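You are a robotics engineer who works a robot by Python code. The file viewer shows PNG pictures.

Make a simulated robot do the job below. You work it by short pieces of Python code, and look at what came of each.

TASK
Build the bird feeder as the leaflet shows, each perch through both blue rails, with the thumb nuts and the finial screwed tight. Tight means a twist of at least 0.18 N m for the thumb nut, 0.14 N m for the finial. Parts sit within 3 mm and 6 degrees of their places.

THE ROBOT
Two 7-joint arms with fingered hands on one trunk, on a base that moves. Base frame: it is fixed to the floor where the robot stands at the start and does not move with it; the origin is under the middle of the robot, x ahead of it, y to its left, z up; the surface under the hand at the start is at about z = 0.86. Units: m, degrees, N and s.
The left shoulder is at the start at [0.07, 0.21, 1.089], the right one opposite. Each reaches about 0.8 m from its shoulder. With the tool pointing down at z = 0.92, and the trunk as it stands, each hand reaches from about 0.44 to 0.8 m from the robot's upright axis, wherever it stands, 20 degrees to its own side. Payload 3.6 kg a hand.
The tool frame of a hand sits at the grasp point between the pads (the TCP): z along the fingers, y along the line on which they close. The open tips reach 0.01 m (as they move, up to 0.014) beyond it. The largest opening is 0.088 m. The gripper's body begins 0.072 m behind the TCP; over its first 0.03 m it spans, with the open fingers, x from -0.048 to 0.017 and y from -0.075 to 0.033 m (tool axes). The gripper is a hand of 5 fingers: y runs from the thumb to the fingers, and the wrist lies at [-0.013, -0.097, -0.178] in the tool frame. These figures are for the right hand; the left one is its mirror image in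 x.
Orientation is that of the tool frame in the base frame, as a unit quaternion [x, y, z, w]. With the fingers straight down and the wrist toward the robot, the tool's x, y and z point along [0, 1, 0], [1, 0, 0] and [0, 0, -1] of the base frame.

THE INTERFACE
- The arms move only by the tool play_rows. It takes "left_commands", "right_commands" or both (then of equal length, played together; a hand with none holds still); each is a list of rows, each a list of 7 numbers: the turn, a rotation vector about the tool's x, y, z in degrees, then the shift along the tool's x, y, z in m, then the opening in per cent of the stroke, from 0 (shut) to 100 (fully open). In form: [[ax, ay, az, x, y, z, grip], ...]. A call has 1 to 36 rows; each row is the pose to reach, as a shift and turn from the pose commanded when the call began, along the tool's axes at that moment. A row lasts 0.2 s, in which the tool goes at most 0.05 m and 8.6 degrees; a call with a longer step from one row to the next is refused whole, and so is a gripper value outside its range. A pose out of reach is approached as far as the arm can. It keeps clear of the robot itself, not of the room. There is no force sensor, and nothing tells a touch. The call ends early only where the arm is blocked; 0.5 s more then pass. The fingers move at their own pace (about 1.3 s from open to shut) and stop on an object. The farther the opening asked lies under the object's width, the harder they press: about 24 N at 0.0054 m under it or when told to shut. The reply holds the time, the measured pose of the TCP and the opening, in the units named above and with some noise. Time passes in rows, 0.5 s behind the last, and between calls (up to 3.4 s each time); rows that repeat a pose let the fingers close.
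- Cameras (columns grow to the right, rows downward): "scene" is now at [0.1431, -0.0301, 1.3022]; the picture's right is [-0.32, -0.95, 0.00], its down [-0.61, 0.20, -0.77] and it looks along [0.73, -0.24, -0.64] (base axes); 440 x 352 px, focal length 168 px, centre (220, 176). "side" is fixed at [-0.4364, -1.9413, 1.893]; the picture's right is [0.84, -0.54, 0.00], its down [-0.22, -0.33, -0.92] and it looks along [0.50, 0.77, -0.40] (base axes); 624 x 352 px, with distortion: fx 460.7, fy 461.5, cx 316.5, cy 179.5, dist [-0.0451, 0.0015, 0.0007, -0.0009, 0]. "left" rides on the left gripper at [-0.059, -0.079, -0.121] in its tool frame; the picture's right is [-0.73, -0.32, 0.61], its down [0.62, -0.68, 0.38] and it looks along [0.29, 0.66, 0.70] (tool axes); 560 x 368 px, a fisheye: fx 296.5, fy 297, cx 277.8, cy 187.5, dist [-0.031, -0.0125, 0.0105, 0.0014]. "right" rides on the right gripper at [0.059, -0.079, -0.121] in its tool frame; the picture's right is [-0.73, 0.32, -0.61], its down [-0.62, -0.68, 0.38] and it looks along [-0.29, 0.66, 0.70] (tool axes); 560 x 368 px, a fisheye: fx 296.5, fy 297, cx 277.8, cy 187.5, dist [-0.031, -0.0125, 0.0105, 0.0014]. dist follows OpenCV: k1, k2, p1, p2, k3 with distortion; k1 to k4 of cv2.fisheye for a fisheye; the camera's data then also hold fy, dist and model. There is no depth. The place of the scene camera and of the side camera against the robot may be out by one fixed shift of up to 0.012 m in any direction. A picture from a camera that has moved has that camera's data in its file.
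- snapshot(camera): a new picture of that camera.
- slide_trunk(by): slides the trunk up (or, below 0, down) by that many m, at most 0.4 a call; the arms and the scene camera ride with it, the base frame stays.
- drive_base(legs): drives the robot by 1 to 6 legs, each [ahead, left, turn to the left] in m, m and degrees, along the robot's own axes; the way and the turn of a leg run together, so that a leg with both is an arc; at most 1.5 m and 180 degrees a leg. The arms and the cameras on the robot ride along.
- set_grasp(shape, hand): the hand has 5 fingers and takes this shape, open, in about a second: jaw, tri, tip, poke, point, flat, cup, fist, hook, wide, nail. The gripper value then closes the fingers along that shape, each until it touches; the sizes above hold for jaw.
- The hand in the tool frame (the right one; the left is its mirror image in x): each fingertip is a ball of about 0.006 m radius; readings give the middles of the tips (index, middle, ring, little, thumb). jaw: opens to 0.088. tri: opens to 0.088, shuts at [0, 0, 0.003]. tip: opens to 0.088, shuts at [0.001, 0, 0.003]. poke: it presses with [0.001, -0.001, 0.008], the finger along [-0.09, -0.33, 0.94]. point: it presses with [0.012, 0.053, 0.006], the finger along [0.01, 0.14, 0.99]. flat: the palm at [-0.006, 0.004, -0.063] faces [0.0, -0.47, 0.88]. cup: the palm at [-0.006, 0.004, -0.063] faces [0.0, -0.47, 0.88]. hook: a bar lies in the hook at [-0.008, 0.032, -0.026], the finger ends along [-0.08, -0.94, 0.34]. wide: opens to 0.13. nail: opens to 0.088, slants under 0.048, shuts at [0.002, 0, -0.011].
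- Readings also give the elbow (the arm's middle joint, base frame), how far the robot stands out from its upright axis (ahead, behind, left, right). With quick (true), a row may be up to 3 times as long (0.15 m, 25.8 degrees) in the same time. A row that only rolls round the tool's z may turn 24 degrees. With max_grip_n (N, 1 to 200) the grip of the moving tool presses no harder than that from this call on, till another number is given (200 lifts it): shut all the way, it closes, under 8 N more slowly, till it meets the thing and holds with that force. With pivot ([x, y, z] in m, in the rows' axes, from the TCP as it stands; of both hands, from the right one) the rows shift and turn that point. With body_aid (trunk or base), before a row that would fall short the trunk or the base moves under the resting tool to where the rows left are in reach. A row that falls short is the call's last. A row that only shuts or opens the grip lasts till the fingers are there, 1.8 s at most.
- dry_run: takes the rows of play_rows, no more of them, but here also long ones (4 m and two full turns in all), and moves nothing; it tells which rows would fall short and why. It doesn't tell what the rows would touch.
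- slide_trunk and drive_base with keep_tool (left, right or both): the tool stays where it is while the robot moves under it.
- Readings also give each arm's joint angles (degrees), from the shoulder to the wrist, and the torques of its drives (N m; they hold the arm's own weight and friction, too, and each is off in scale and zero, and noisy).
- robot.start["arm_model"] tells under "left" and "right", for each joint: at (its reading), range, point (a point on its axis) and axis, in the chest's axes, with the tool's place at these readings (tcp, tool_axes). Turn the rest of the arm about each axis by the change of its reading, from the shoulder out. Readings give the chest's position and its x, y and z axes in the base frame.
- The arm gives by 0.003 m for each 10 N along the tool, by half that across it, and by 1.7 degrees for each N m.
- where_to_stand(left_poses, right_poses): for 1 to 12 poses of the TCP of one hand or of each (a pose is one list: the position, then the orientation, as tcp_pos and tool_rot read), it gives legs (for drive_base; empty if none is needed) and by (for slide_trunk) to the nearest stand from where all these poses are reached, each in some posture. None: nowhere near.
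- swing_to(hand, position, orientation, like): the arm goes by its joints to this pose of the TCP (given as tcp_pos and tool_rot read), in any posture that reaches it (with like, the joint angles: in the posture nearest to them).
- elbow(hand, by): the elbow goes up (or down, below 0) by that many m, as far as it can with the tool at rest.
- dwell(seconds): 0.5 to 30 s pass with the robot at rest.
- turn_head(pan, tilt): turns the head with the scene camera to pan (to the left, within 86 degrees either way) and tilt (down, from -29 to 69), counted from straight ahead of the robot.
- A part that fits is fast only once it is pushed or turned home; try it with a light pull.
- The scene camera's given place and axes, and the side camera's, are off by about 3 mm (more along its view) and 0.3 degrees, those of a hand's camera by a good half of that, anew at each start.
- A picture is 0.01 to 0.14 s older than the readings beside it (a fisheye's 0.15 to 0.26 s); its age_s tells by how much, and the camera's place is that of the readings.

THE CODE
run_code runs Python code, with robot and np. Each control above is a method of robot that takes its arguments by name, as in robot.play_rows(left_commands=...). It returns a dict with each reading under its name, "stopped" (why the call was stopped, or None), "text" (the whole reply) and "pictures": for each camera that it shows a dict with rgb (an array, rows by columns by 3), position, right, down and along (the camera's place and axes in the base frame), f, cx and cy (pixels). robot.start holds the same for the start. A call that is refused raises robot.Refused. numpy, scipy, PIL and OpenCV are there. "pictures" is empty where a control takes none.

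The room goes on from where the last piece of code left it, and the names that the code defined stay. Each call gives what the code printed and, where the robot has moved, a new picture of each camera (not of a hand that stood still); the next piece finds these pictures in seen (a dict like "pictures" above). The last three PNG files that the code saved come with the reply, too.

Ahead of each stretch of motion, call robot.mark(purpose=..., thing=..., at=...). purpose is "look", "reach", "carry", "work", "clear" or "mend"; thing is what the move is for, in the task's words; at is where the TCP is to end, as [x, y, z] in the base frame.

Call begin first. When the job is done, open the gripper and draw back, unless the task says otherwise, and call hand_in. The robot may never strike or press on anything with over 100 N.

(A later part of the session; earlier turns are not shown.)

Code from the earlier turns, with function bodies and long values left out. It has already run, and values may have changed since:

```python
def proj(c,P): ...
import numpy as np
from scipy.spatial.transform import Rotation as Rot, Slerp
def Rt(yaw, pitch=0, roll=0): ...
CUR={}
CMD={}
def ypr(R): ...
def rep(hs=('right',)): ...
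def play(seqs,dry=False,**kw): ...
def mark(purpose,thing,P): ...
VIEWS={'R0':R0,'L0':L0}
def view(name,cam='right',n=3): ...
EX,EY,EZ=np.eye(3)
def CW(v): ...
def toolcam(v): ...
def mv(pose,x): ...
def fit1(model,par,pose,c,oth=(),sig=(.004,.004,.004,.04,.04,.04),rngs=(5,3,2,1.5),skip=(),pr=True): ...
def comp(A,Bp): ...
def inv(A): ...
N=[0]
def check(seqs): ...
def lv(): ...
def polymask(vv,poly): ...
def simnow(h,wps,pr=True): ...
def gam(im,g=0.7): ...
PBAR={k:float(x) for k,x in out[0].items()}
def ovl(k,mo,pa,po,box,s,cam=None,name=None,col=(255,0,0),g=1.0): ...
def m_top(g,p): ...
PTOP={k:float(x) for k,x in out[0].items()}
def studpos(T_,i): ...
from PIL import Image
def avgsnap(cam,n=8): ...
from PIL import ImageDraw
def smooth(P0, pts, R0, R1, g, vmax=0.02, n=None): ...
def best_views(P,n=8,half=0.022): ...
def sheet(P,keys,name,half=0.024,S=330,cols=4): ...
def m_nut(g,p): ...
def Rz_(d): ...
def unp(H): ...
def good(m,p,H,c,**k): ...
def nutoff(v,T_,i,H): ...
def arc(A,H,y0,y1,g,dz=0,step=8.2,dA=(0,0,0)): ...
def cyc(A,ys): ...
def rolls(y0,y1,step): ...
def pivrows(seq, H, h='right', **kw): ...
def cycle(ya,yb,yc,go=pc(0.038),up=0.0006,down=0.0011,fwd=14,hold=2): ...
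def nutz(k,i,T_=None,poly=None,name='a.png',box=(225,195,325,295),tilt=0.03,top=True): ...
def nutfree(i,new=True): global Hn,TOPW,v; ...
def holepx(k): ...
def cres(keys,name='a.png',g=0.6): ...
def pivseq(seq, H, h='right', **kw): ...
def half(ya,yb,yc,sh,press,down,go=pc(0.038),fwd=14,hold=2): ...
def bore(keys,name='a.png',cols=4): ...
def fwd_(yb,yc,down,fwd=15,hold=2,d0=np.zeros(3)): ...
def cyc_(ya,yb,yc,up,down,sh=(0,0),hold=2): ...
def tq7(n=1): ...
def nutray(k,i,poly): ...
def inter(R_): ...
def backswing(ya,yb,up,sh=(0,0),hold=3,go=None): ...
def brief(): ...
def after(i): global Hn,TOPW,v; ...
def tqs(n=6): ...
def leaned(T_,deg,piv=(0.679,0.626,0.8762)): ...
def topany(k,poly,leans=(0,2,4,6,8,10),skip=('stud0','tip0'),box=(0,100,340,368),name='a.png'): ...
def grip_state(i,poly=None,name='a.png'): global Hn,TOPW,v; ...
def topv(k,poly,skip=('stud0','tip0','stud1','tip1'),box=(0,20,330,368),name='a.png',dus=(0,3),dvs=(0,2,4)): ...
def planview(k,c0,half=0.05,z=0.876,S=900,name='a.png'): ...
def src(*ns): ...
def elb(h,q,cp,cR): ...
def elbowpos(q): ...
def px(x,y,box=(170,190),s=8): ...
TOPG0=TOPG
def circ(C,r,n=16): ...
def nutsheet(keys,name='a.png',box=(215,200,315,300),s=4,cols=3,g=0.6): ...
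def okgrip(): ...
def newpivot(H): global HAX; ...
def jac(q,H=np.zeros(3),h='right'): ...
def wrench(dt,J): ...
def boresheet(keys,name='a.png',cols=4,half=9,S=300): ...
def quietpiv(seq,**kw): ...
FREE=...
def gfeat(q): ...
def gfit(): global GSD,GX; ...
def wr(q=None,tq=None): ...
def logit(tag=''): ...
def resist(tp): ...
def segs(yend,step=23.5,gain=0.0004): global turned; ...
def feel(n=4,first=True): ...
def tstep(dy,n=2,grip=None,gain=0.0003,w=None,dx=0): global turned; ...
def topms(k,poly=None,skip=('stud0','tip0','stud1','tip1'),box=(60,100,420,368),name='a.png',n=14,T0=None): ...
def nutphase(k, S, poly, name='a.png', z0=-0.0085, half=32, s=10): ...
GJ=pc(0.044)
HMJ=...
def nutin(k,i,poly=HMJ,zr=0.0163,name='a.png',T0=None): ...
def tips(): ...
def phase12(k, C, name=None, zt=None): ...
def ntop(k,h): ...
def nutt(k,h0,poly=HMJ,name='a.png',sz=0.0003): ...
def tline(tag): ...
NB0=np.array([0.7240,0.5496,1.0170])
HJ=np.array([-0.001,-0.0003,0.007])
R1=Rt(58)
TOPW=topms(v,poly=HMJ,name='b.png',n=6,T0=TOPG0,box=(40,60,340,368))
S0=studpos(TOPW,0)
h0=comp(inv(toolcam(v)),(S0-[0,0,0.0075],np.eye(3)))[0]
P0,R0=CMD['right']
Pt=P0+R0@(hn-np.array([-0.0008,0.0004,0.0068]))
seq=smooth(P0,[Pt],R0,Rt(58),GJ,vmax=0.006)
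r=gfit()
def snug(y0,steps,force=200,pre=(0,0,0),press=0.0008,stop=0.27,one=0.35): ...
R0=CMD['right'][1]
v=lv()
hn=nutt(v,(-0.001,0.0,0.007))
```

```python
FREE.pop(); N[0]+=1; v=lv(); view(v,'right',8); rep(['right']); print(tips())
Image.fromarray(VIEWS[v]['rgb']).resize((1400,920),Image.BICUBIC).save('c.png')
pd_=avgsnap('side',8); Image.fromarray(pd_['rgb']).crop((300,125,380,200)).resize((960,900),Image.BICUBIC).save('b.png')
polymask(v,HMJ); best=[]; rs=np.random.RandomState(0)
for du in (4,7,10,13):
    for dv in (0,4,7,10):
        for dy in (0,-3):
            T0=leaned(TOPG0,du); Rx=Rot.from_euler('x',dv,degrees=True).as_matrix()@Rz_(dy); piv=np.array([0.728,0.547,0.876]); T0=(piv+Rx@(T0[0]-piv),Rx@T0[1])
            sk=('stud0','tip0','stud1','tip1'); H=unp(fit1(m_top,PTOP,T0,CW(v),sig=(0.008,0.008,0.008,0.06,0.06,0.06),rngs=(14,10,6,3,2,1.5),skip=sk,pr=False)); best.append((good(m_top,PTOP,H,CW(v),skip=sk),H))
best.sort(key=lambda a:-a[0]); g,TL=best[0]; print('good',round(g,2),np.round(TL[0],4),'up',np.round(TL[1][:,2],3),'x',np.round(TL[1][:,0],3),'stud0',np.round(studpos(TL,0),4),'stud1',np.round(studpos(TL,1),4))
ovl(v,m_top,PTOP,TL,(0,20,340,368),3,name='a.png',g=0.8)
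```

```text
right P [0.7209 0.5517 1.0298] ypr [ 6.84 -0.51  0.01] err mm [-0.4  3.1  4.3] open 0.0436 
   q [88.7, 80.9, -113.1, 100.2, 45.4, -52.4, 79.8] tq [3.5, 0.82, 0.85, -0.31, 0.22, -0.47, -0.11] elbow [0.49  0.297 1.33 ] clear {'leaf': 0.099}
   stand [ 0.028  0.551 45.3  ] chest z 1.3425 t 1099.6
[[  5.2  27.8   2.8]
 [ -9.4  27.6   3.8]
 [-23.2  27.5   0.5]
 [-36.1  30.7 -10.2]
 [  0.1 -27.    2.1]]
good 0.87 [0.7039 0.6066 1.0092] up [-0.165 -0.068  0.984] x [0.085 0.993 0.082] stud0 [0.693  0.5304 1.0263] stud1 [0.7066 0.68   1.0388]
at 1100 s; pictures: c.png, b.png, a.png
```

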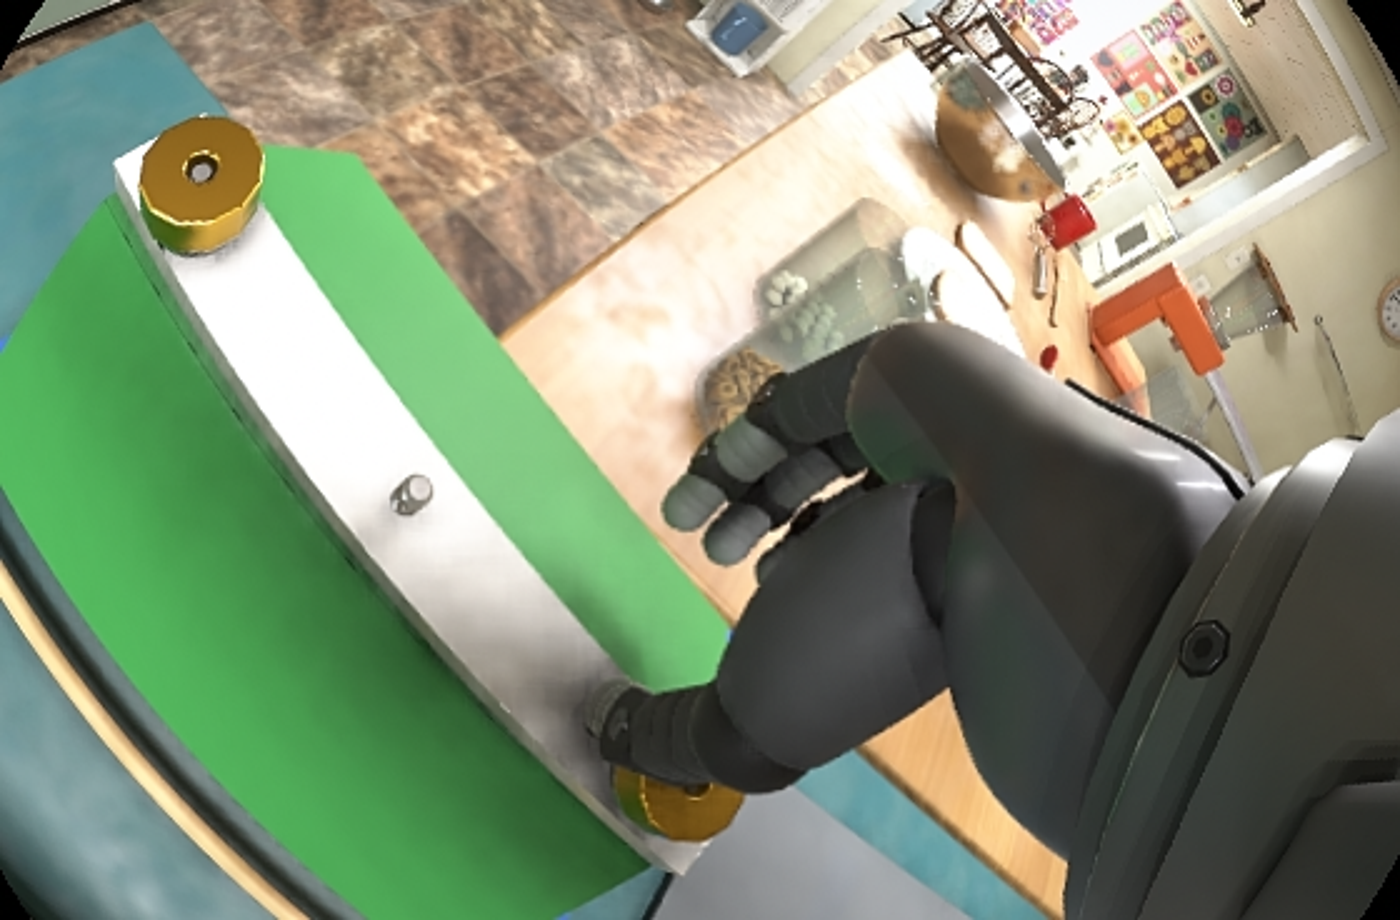

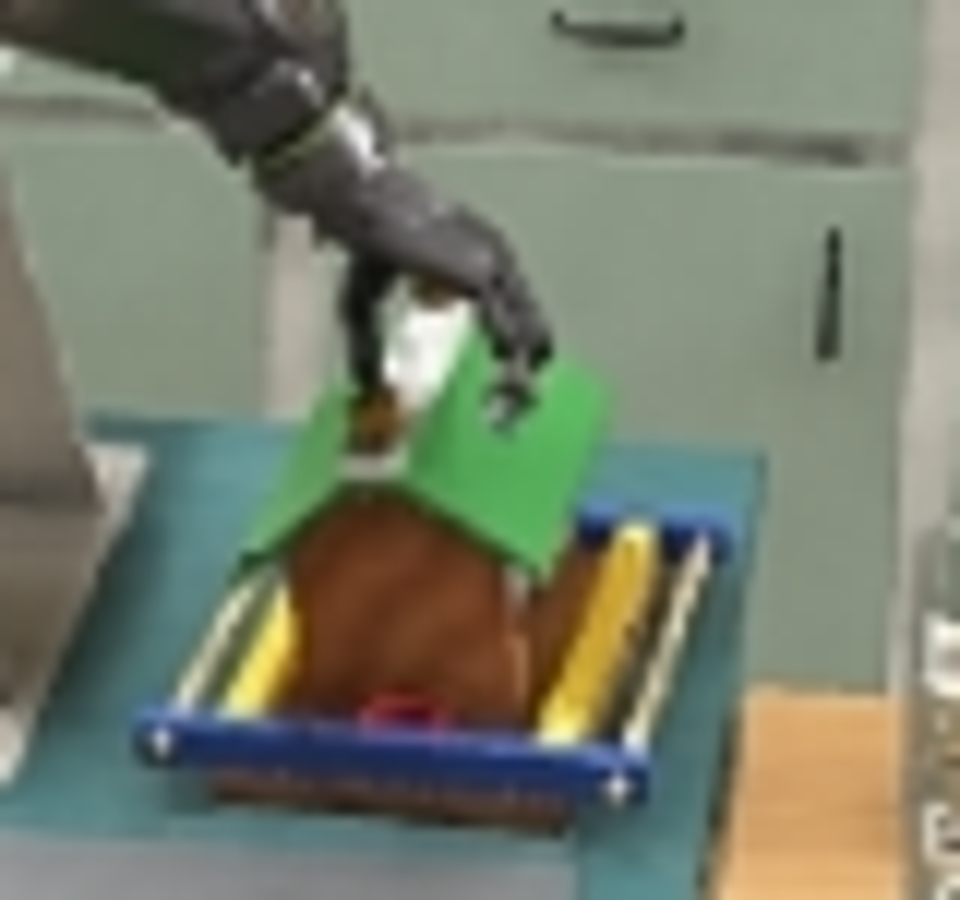

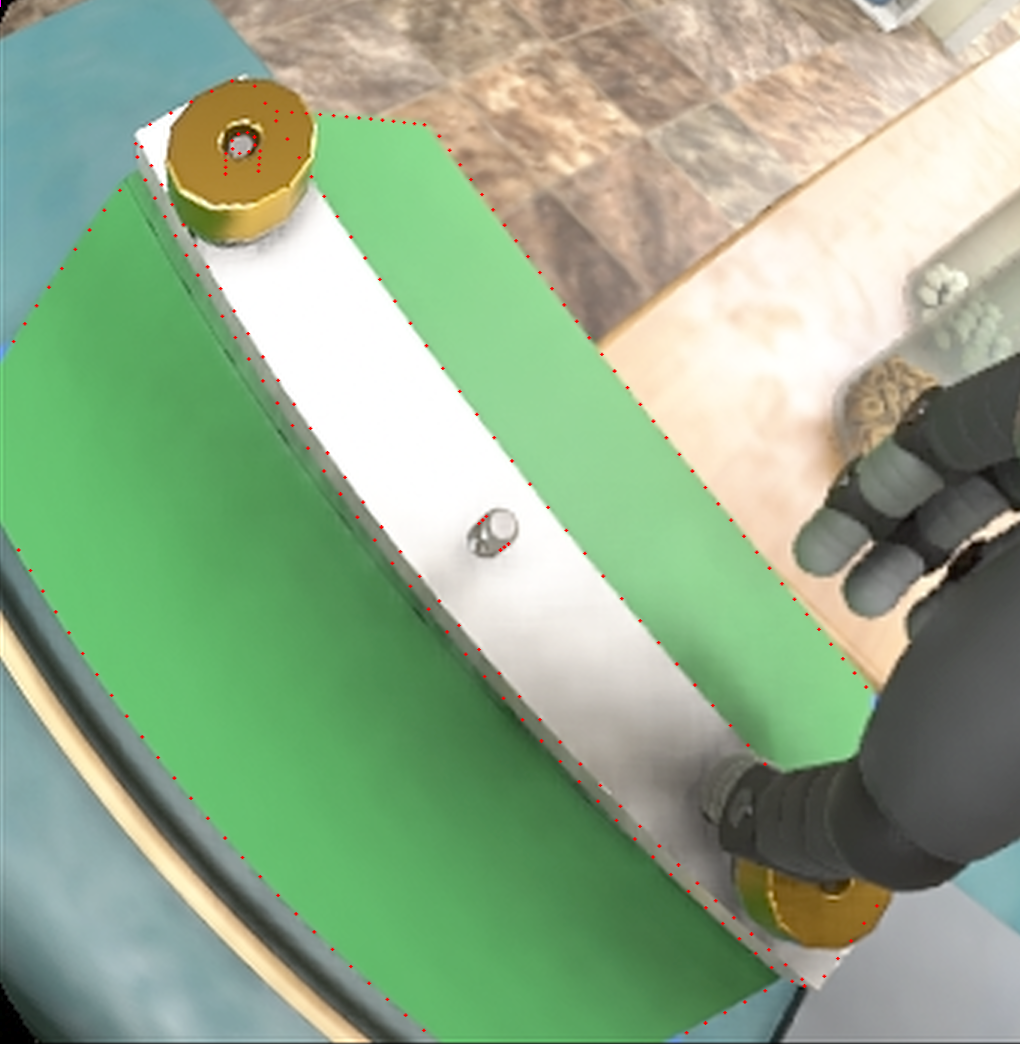

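```python
for n in ['PG','PB','PP','PR2','ROOFP','BO','bo','BUILT']:
    x=globals().get(n); print(n, {k:(round(float(a),4) if np.isscalar(a) else a) for k,a in x.items()} if isinstance(x,dict) else (x if n!='BUILT' else [(b[0].__name__,np.round(b[2][0],4)) for b in x]))
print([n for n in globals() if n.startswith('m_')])
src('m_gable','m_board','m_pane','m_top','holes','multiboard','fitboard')
```

```text
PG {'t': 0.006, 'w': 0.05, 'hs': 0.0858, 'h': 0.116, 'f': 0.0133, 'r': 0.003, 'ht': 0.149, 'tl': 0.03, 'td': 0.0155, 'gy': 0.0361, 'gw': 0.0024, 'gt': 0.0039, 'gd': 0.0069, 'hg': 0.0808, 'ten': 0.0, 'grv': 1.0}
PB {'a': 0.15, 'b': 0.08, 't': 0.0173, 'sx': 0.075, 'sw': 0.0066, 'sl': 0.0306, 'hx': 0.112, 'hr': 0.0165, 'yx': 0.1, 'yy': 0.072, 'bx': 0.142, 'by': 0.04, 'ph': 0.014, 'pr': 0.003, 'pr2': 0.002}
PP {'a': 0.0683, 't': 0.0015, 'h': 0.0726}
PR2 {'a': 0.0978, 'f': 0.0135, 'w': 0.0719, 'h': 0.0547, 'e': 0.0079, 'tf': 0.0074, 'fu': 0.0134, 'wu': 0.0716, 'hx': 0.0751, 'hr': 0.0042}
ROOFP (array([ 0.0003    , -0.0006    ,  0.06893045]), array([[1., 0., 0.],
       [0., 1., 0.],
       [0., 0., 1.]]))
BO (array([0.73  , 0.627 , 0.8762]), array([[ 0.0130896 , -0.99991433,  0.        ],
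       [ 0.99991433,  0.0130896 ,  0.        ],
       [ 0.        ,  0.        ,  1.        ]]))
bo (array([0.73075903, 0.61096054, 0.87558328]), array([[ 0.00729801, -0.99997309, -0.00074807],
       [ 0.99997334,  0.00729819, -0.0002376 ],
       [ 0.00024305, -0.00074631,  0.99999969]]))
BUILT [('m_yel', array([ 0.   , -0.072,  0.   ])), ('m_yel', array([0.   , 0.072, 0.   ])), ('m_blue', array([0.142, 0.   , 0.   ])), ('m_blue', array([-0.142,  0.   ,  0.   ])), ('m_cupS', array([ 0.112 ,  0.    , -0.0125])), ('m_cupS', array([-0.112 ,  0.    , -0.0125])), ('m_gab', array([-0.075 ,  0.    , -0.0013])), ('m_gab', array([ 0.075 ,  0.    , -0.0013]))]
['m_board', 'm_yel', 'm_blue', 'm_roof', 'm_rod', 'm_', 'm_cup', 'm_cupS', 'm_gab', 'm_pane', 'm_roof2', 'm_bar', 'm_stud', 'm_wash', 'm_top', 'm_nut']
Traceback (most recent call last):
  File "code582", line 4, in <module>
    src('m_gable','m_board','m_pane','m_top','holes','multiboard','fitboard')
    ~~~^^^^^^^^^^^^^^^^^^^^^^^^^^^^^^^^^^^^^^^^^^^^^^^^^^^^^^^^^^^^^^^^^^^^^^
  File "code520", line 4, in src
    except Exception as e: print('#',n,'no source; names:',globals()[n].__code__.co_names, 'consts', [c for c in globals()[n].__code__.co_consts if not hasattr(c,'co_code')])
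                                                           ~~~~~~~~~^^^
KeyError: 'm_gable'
at 1100 s; pictures: none, as the robot has not moved
```

```python
view('L1','left',12); view('sc10','scene',12); view('sd10','side',12)
print([k for k in VIEWS if not k.startswith('v') and VIEWS[k]['rgb'].shape[1]==624])
def crop(k,box,s,name,g=0.7):
    im=Image.fromarray((255*(VIEWS[k]['rgb']/255.)**g).astype(np.uint8)).crop(box); im.resize((im.width*s,im.height*s),Image.BICUBIC).save(name)
crop('L1',(375,245,475,345),10,'a.png'); crop('sc10',(195,125,285,190),13,'b.png'); crop(v,(205,245,315,355),9,'c.png')
Th=comp(toolcam(v),(np.array(CUR['right_fingertips'])[4],np.eye(3))); print(np.round(comp(inv(TL),Th)[0]*1000,1), PBAR)
```

```text
['sd10']
[-58.1  -0.9  20.1] {'a': 0.09782722029774354, 'w': 0.012120961430971631, 'h': 0.010716001255012497, 'hx': 0.07486328785553534, 'hr': 0.004079176030673938, 'sh': 0.011823403559507338, 'sr': 0.0026342206322201704}
at 1100 s; pictures: a.png, b.png, c.png
```

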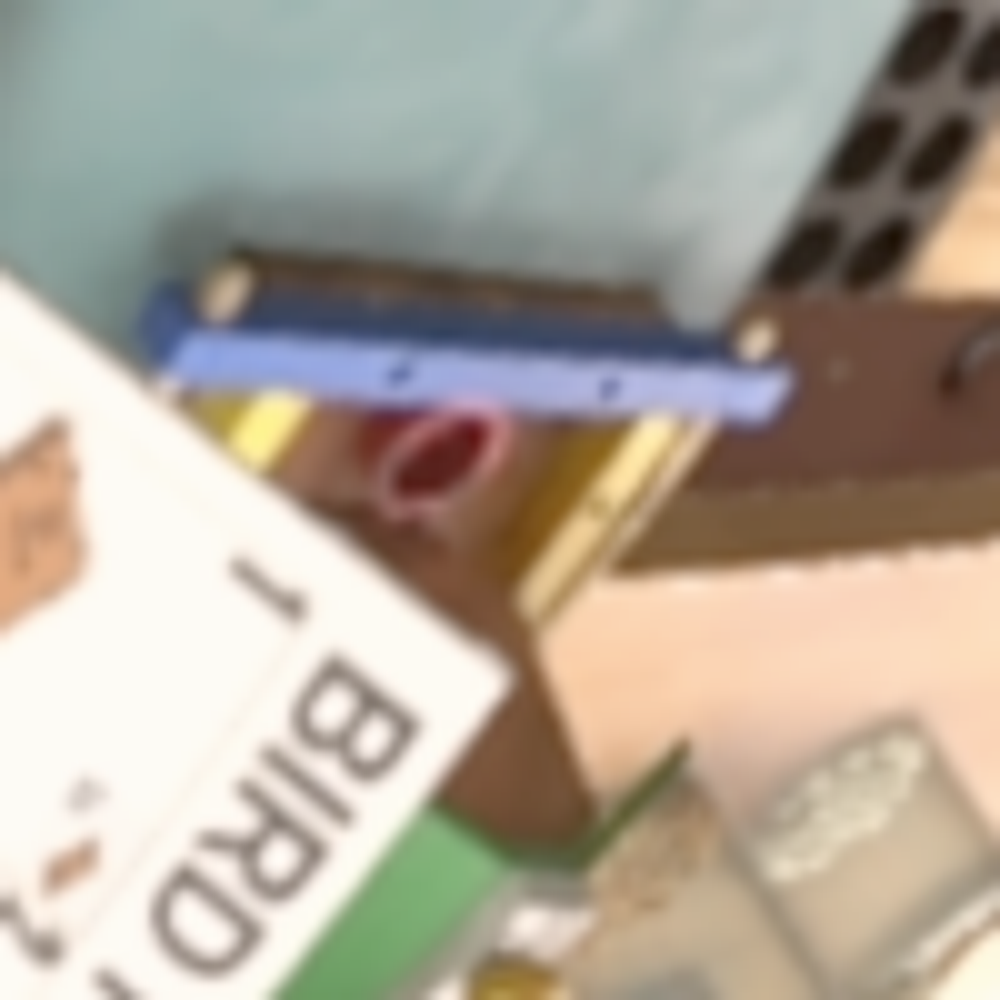

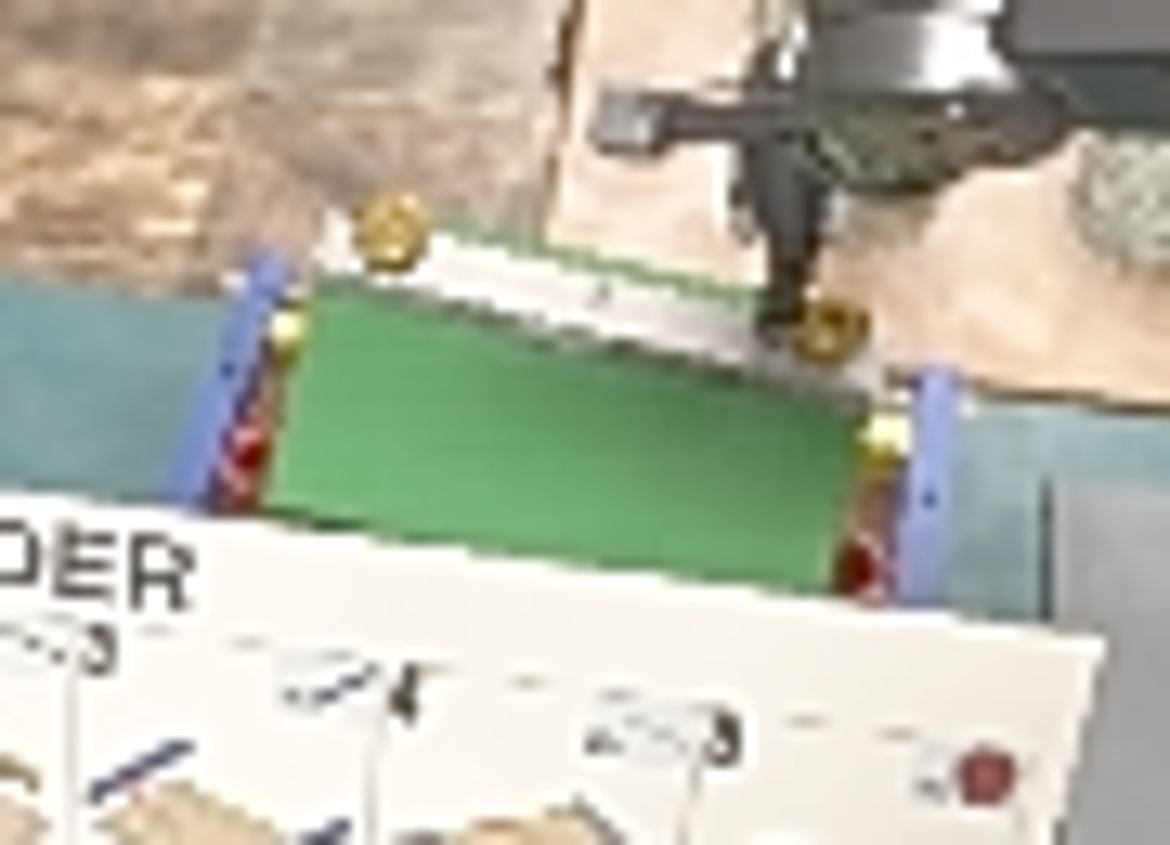

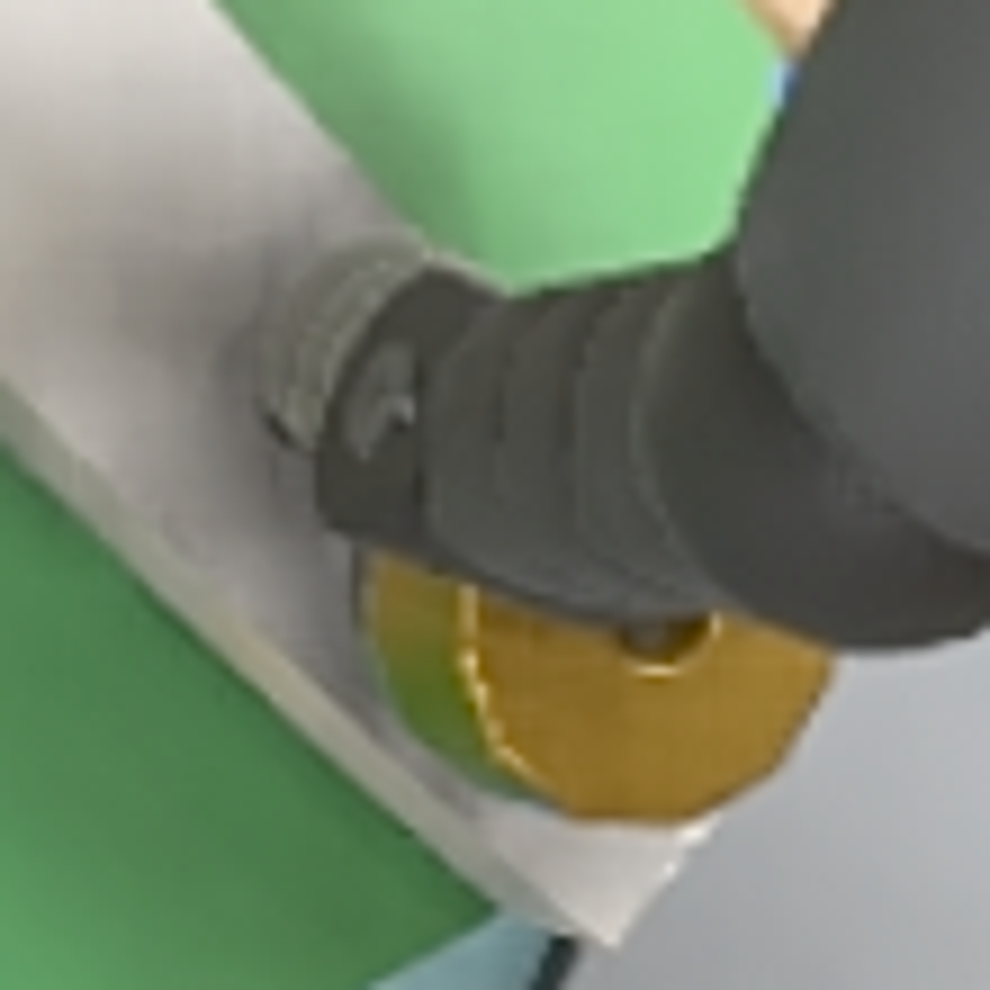

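```python
P0,R0=CMD['right']; mark('mend','gables back into their slots',P0+[0.024,0.012,0])
d=np.array([0.003,0.0015,0.0023]); play({'right':[(P0+d*a,R0,GJ) for a in (0.35,0.7,1,1,1)]}); print(np.round(wr()[0],2),tips()[4])
SK=('stud0','tip0','stud1','tip1')
def retop(T0,name='a.png',poly=None,box=(0,20,340,368),n=6,k=None):
    global v
    if k is None: N[0]+=1; v=lv(); view(v,'right',6); k=v
    polymask(k,poly or HMJ); L=[]; rs=np.random.RandomState(0); T0s=T0 if isinstance(T0,list) else [T0]
    for T1 in T0s:
        for i in range(n):
            Tt=mv(T1,rs.randn(6)*[0.003,0.002,0.002,0.02,0.02,0.01]*(i>0))
            H=unp(fit1(m_top,PTOP,Tt,CW(k),sig=(0.008,0.008,0.008,0.06,0.06,0.06),rngs=(12,8,5,3,2,1.5),skip=SK,pr=False)); L.append((good(m_top,PTOP,H,CW(k),skip=SK),H))
    L.sort(key=lambda a:-a[0]); g,H=L[0]
    print(k,'good %.2f'%g,np.round(H[0],4),'yaw %.1f lean %.1f roll %.1f'%(np.degrees(np.arctan2(H[1][1,0],H[1][0,0])),np.degrees(np.arcsin(-H[1][2,1])),np.degrees(np.arcsin(H[1][2,0]))),'stud0',np.round(studpos(H,0),4),'stud1',np.round(studpos(H,1),4))
    if name: ovl(k,m_top,PTOP,H,box,3,name=name,g=0.8)
    return H
_=retop(TL,k='v309',name=None); TL=retop(TL)
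```

```text
right P [0.7237 0.5526 1.027 ] ypr [ 6.99 -0.11 -0.2 ] err mm [-0.6  2.5 -0.8] open 0.0447 
   q [88.3, 80.6, -113.1, 100.1, 44.4, -52.2, 80.5] tq [8.91, 0.61, 5.62, 0.19, -0.37, 0.08, 0.1] elbow [0.491 0.297 1.329] clear {'leaf': 0.098, 'feeder': 0.118}
   stand [ 0.028  0.551 45.3  ] chest z 1.3428 t 1101.3
[-0.37 -0.88 -1.52 -0.03] [  0.3 -28.7   3.4]
v309 good 0.87 [0.7039 0.6066 1.0092] yaw 85.1 lean 9.1 roll 4.7 stud0 [0.693  0.5304 1.0262] stud1 [0.7066 0.68   1.0388]
v310 good 0.56 [0.714  0.6065 1.0113] yaw 85.6 lean -0.3 roll 1.1 stud0 [0.7076 0.5311 1.0335] stud1 [0.7201 0.6813 1.0365]
Traceback (most recent call last):
  File "code585", line 16, in <module>
    _=retop(TL,k='v309',name=None); TL=retop(TL)
                                       ~~~~~^^^^
  File "code585", line 14, in retop
    if name: ovl(k,m_top,PTOP,H,box,3,name=name,g=0.8)
             ~~~^^^^^^^^^^^^^^^^^^^^^^^^^^^^^^^^^^^^^^
  File "code396", line 6, in ovl
    im=gam(crop(VIEWS[k],box,s,None,500),g).copy(); uv,nr,V=visible(mo,pa,po,cam or CW(k))
           ~~~~^^^^^^^^^^^^^^^^^^^^^^^^^
  File "code584", line 4, in crop
    im=Image.fromarray((255*(VIEWS[k]['rgb']/255.)**g).astype(np.uint8)).crop(box); im.resize((im.width*s,im.height*s),Image.BICUBIC).save(name)
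                             ~~~~~^^^
TypeError: unhashable type: 'dict'
at 1101 s; pictures: scene, right, side
```

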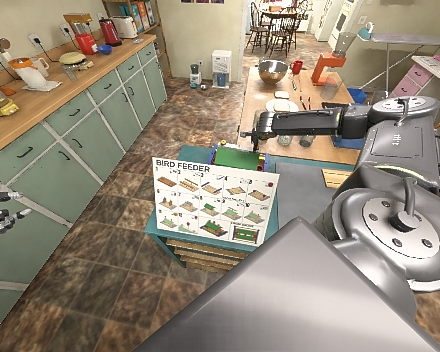

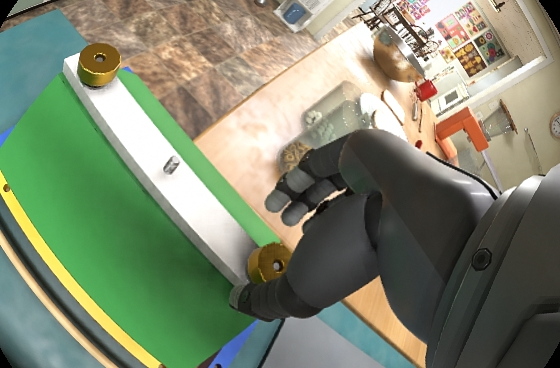

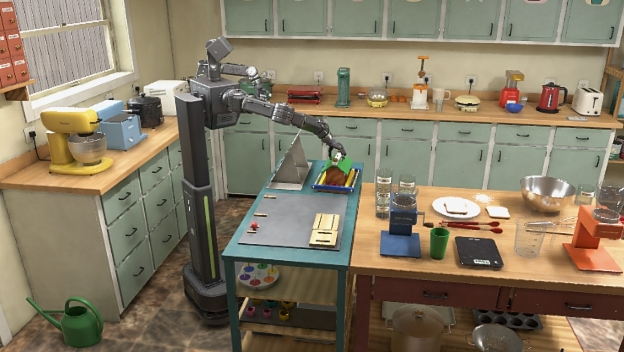

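```python
cropv=crop; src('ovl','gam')
def crop(c,box,s,name=None,grid=None):
    im=Image.fromarray(c['rgb']).crop(box); im=im.resize((im.width*s,im.height*s),Image.BICUBIC)
    if name: im.save(name)
    return im
def pose_(P,yaw,lean=0,roll=0): return (np.array(P,float),Rz_(yaw)@Rot.from_euler('y',-roll,degrees=True).as_matrix()@Rot.from_euler('x',-lean,degrees=True).as_matrix())
T0s=[pose_((0.722,0.614,1.0005),85.5),pose_((0.722,0.608,1.006),85.5,0,4.5),pose_((0.718,0.608,1.012),85.5,0,2),pose_((0.716,0.610,1.015),85.5)]
TL=retop(T0s,k=v)
view('sd11','side',8); view('L2','left',8); cropv('sd11',(300,125,380,200),12,'b.png',g=1); cropv('L2',(375,245,475,345),10,'c.png')
```

```text
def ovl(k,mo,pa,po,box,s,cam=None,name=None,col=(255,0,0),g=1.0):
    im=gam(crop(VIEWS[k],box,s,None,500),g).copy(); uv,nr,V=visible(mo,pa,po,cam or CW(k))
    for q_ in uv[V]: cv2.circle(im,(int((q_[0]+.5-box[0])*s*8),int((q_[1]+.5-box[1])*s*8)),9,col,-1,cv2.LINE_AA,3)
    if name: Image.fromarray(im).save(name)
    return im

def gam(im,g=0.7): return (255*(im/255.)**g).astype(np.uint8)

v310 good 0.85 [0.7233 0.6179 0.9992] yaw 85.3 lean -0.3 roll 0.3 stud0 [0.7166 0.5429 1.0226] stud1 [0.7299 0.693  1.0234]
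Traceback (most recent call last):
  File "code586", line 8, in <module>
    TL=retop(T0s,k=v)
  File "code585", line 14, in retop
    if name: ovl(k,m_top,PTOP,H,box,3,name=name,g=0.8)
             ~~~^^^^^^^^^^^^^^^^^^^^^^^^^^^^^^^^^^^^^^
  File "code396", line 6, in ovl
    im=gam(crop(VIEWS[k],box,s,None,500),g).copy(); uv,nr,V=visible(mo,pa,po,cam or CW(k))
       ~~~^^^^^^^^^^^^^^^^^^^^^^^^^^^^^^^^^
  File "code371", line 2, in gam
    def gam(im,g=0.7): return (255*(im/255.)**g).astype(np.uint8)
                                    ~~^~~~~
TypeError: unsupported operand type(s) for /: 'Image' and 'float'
at 1101 s; pictures: none, as the robot has not moved
```

```python
def crop(c,box,s,name=None,grid=None):
    im=Image.fromarray(c['rgb']).crop(box); im=im.resize((im.width*s,im.height*s),Image.BICUBIC)
    if name: im.save(name)
    return np.array(im)
TL=retop(pose_((0.7233,0.6179,0.9992),85.3),k=v)
view('sd11','side',8); view('L2','left',8); cropv('sd11',(300,125,380,200),12,'b.png',g=1); cropv('L2',(375,245,475,345),10,'c.png')
```

```text
v310 good 0.86 [0.7234 0.6179 0.9991] yaw 85.3 lean -0.3 roll 0.3 stud0 [0.7167 0.5429 1.0225] stud1 [0.7299 0.693  1.0233]
at 1101 s; pictures: a.png, b.png, c.png
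```

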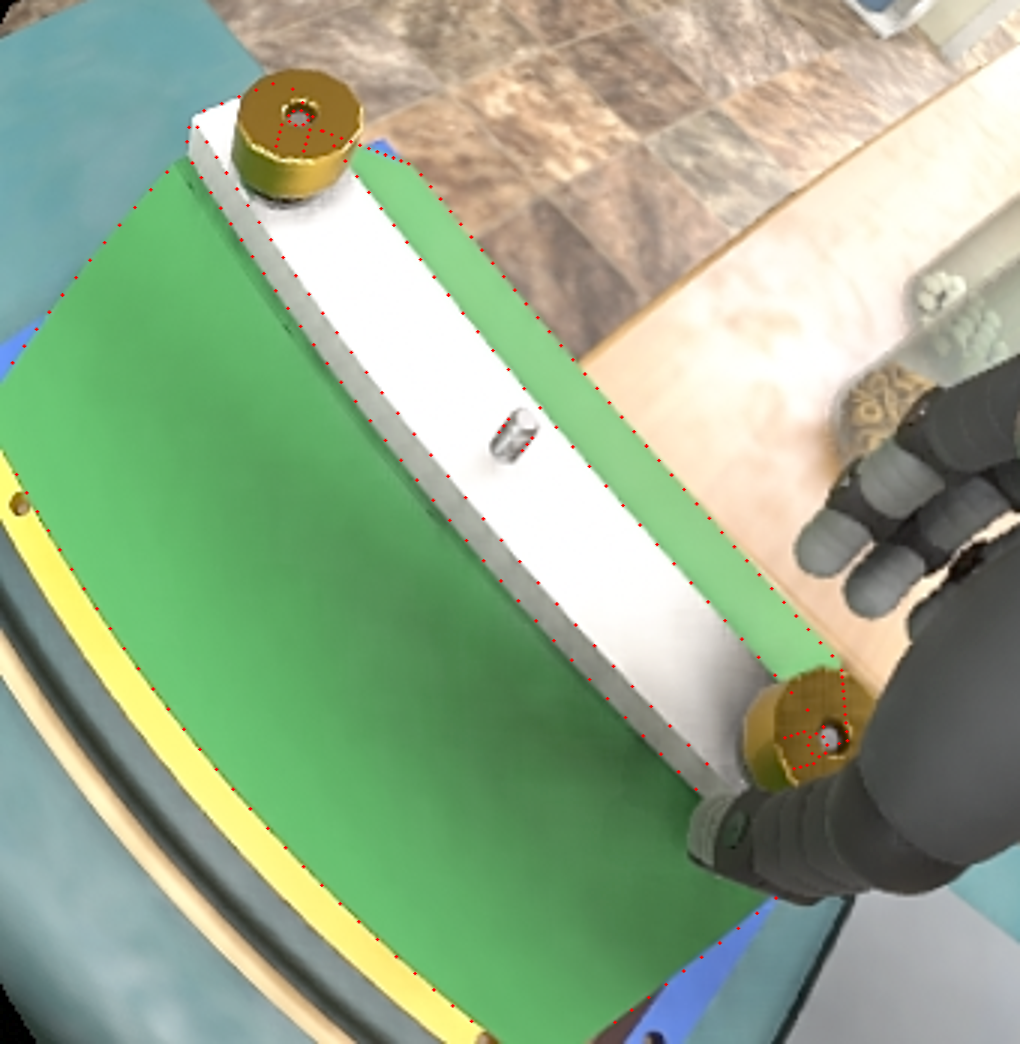

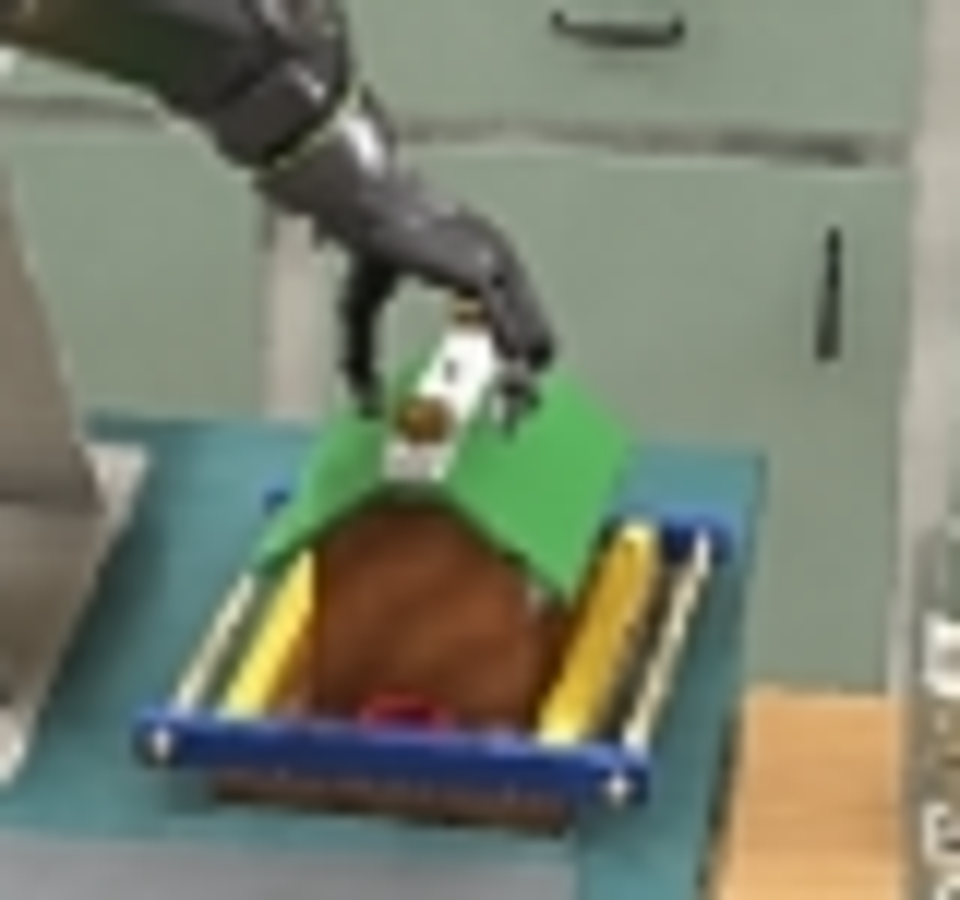

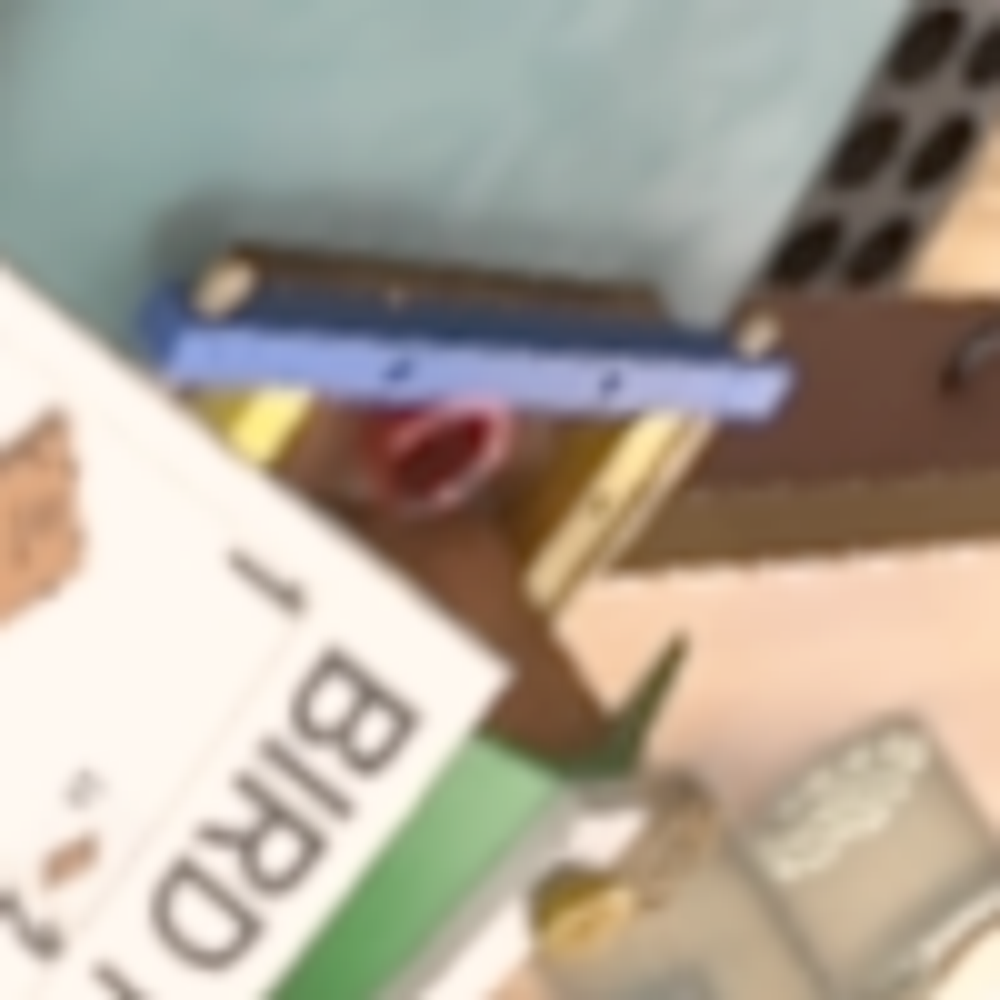

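```python
TOPG=pose_((0.7234,0.6179,0.9995),85.3); TOPW=TL
S0=studpos(TL,0); h0=comp(inv(toolcam(v)),(S0-[0,0,0.0065],np.eye(3)))[0]; hn=nutt(v,h0,name=None); phase12(v,ntop(v,hn))
S1=studpos(TL,1); h1=nutt(v,comp(inv(toolcam(v)),(S1-[0,0,0.0065],np.eye(3)))[0],name=None); phase12(v,ntop(v,h1))
FP=np.array([0.405,0.0,0.885]); L=best_views(FP); print([(round(float(d),3),k) for d,k,uv in L[:24]])
sheet(FP,[k for d,k,uv in L[:12]],'a.png',half=0.035)
```

```text
v310 nut in tool [-9.9 -7.6 10.2] good 0.96 world [0.7181 0.5424 1.016 ]
v310 phase 30.0 amp 0.052 peak 0 n 81
v310 nut in tool [136.6  20.9   9.2] good 0.92 world [0.7286 0.6913 1.0166]
v310 phase 23.1 amp 0.067 peak 24 n 180
[(0.173, 'y2c'), (0.187, 'y2b'), (0.225, 'v106'), (0.23, 'v175'), (0.236, 'b2a'), (0.239, 'y2a'), (0.251, 'v177'), (0.251, 'v179'), (0.252, 'y2d'), (0.255, 'v173'), (0.258, 'v105'), (0.268, 'b2c'), (0.795, 'sc'), (0.844, 'sc9'), (0.891, 'v295'), (0.897, 'v296'), (0.897, 'v297'), (0.926, 'sc10'), (2.09, 'sd10'), (2.09, 'sd11')]
at 1101 s; pictures: a.png
```

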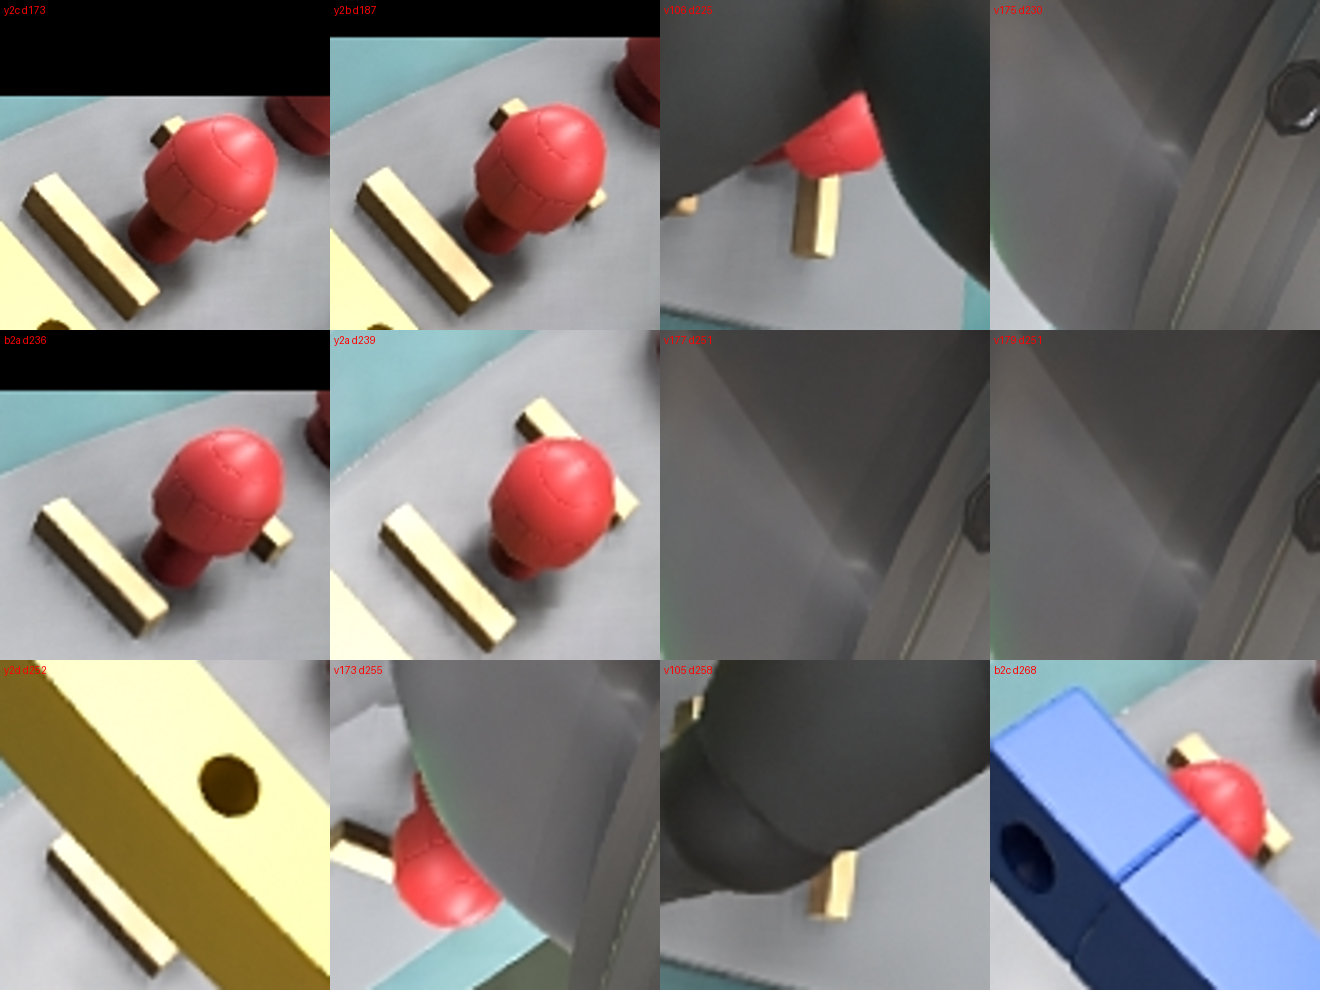

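```python
def tile(keys,P,half,S=640,name='a.png',g=0.6,sets=None):
    ims=[]
    for k in keys:
        c=CW(k); uv=proj(c,np.array(P)); d=np.linalg.norm(np.array(P)-c['position']); h=int(half/d*297*1.1)+1; x,y=int(uv[0]),int(uv[1]); box=(x-h,y-h,x+h,y+h); s=S/(2*h)
        im=Image.fromarray(gam(VIEWS[k]['rgb'],g)).crop(box).resize((S,S),Image.BICUBIC); dr=ImageDraw.Draw(im); dr.text((4,4),'%s %s s=%.2f'%(k,box[:2],s),fill=(0,0,255))
        if sets:
            for q in sets(k): X=(q[0]+0.5-box[0])*s; Y=(q[1]+0.5-box[1])*s; dr.ellipse((X-1.5,Y-1.5,X+1.5,Y+1.5),fill=(0,0,255))
        ims.append(np.array(im)); print(k,box[:2],round(s,3),np.round(c['position'],3))
    while len(ims)%2: ims.append(np.zeros_like(ims[0]))
    Image.fromarray(np.vstack([np.hstack(ims[i:i+2]) for i in range(0,len(ims),2)])).save(name)
FK=['y2c','y2b','b2a','y2a']; tile(FK,(0.401,0.003,0.888),0.024)
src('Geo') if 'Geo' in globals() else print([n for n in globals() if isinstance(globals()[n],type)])
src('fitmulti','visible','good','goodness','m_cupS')
```

```text
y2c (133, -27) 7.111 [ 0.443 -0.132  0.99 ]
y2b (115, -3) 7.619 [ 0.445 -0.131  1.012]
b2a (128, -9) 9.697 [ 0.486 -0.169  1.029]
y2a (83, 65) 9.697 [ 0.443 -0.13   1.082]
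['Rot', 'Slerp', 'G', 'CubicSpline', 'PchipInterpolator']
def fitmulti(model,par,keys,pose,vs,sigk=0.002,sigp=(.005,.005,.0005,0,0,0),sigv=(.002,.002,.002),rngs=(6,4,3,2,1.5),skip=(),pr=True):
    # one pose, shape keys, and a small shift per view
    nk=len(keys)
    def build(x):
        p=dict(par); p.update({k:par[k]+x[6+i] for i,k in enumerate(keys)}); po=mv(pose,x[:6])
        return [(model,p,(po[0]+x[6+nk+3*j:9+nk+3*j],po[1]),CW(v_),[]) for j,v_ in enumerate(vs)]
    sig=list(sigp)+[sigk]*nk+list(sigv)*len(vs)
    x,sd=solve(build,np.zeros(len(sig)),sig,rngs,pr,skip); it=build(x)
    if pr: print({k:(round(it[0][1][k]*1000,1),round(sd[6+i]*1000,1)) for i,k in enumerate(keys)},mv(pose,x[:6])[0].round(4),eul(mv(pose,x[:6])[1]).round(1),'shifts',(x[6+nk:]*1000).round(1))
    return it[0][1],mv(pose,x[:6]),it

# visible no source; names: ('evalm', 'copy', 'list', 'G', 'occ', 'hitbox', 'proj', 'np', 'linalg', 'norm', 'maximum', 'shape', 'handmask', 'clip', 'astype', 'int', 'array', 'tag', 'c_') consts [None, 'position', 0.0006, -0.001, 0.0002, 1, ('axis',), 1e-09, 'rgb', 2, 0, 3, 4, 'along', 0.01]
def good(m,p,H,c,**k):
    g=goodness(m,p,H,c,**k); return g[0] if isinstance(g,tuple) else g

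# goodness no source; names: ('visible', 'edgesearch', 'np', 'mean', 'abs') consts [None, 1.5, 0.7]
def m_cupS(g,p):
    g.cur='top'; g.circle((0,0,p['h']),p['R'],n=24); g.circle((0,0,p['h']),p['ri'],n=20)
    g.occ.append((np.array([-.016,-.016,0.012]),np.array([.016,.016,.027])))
at 1101 s; pictures: a.png
```

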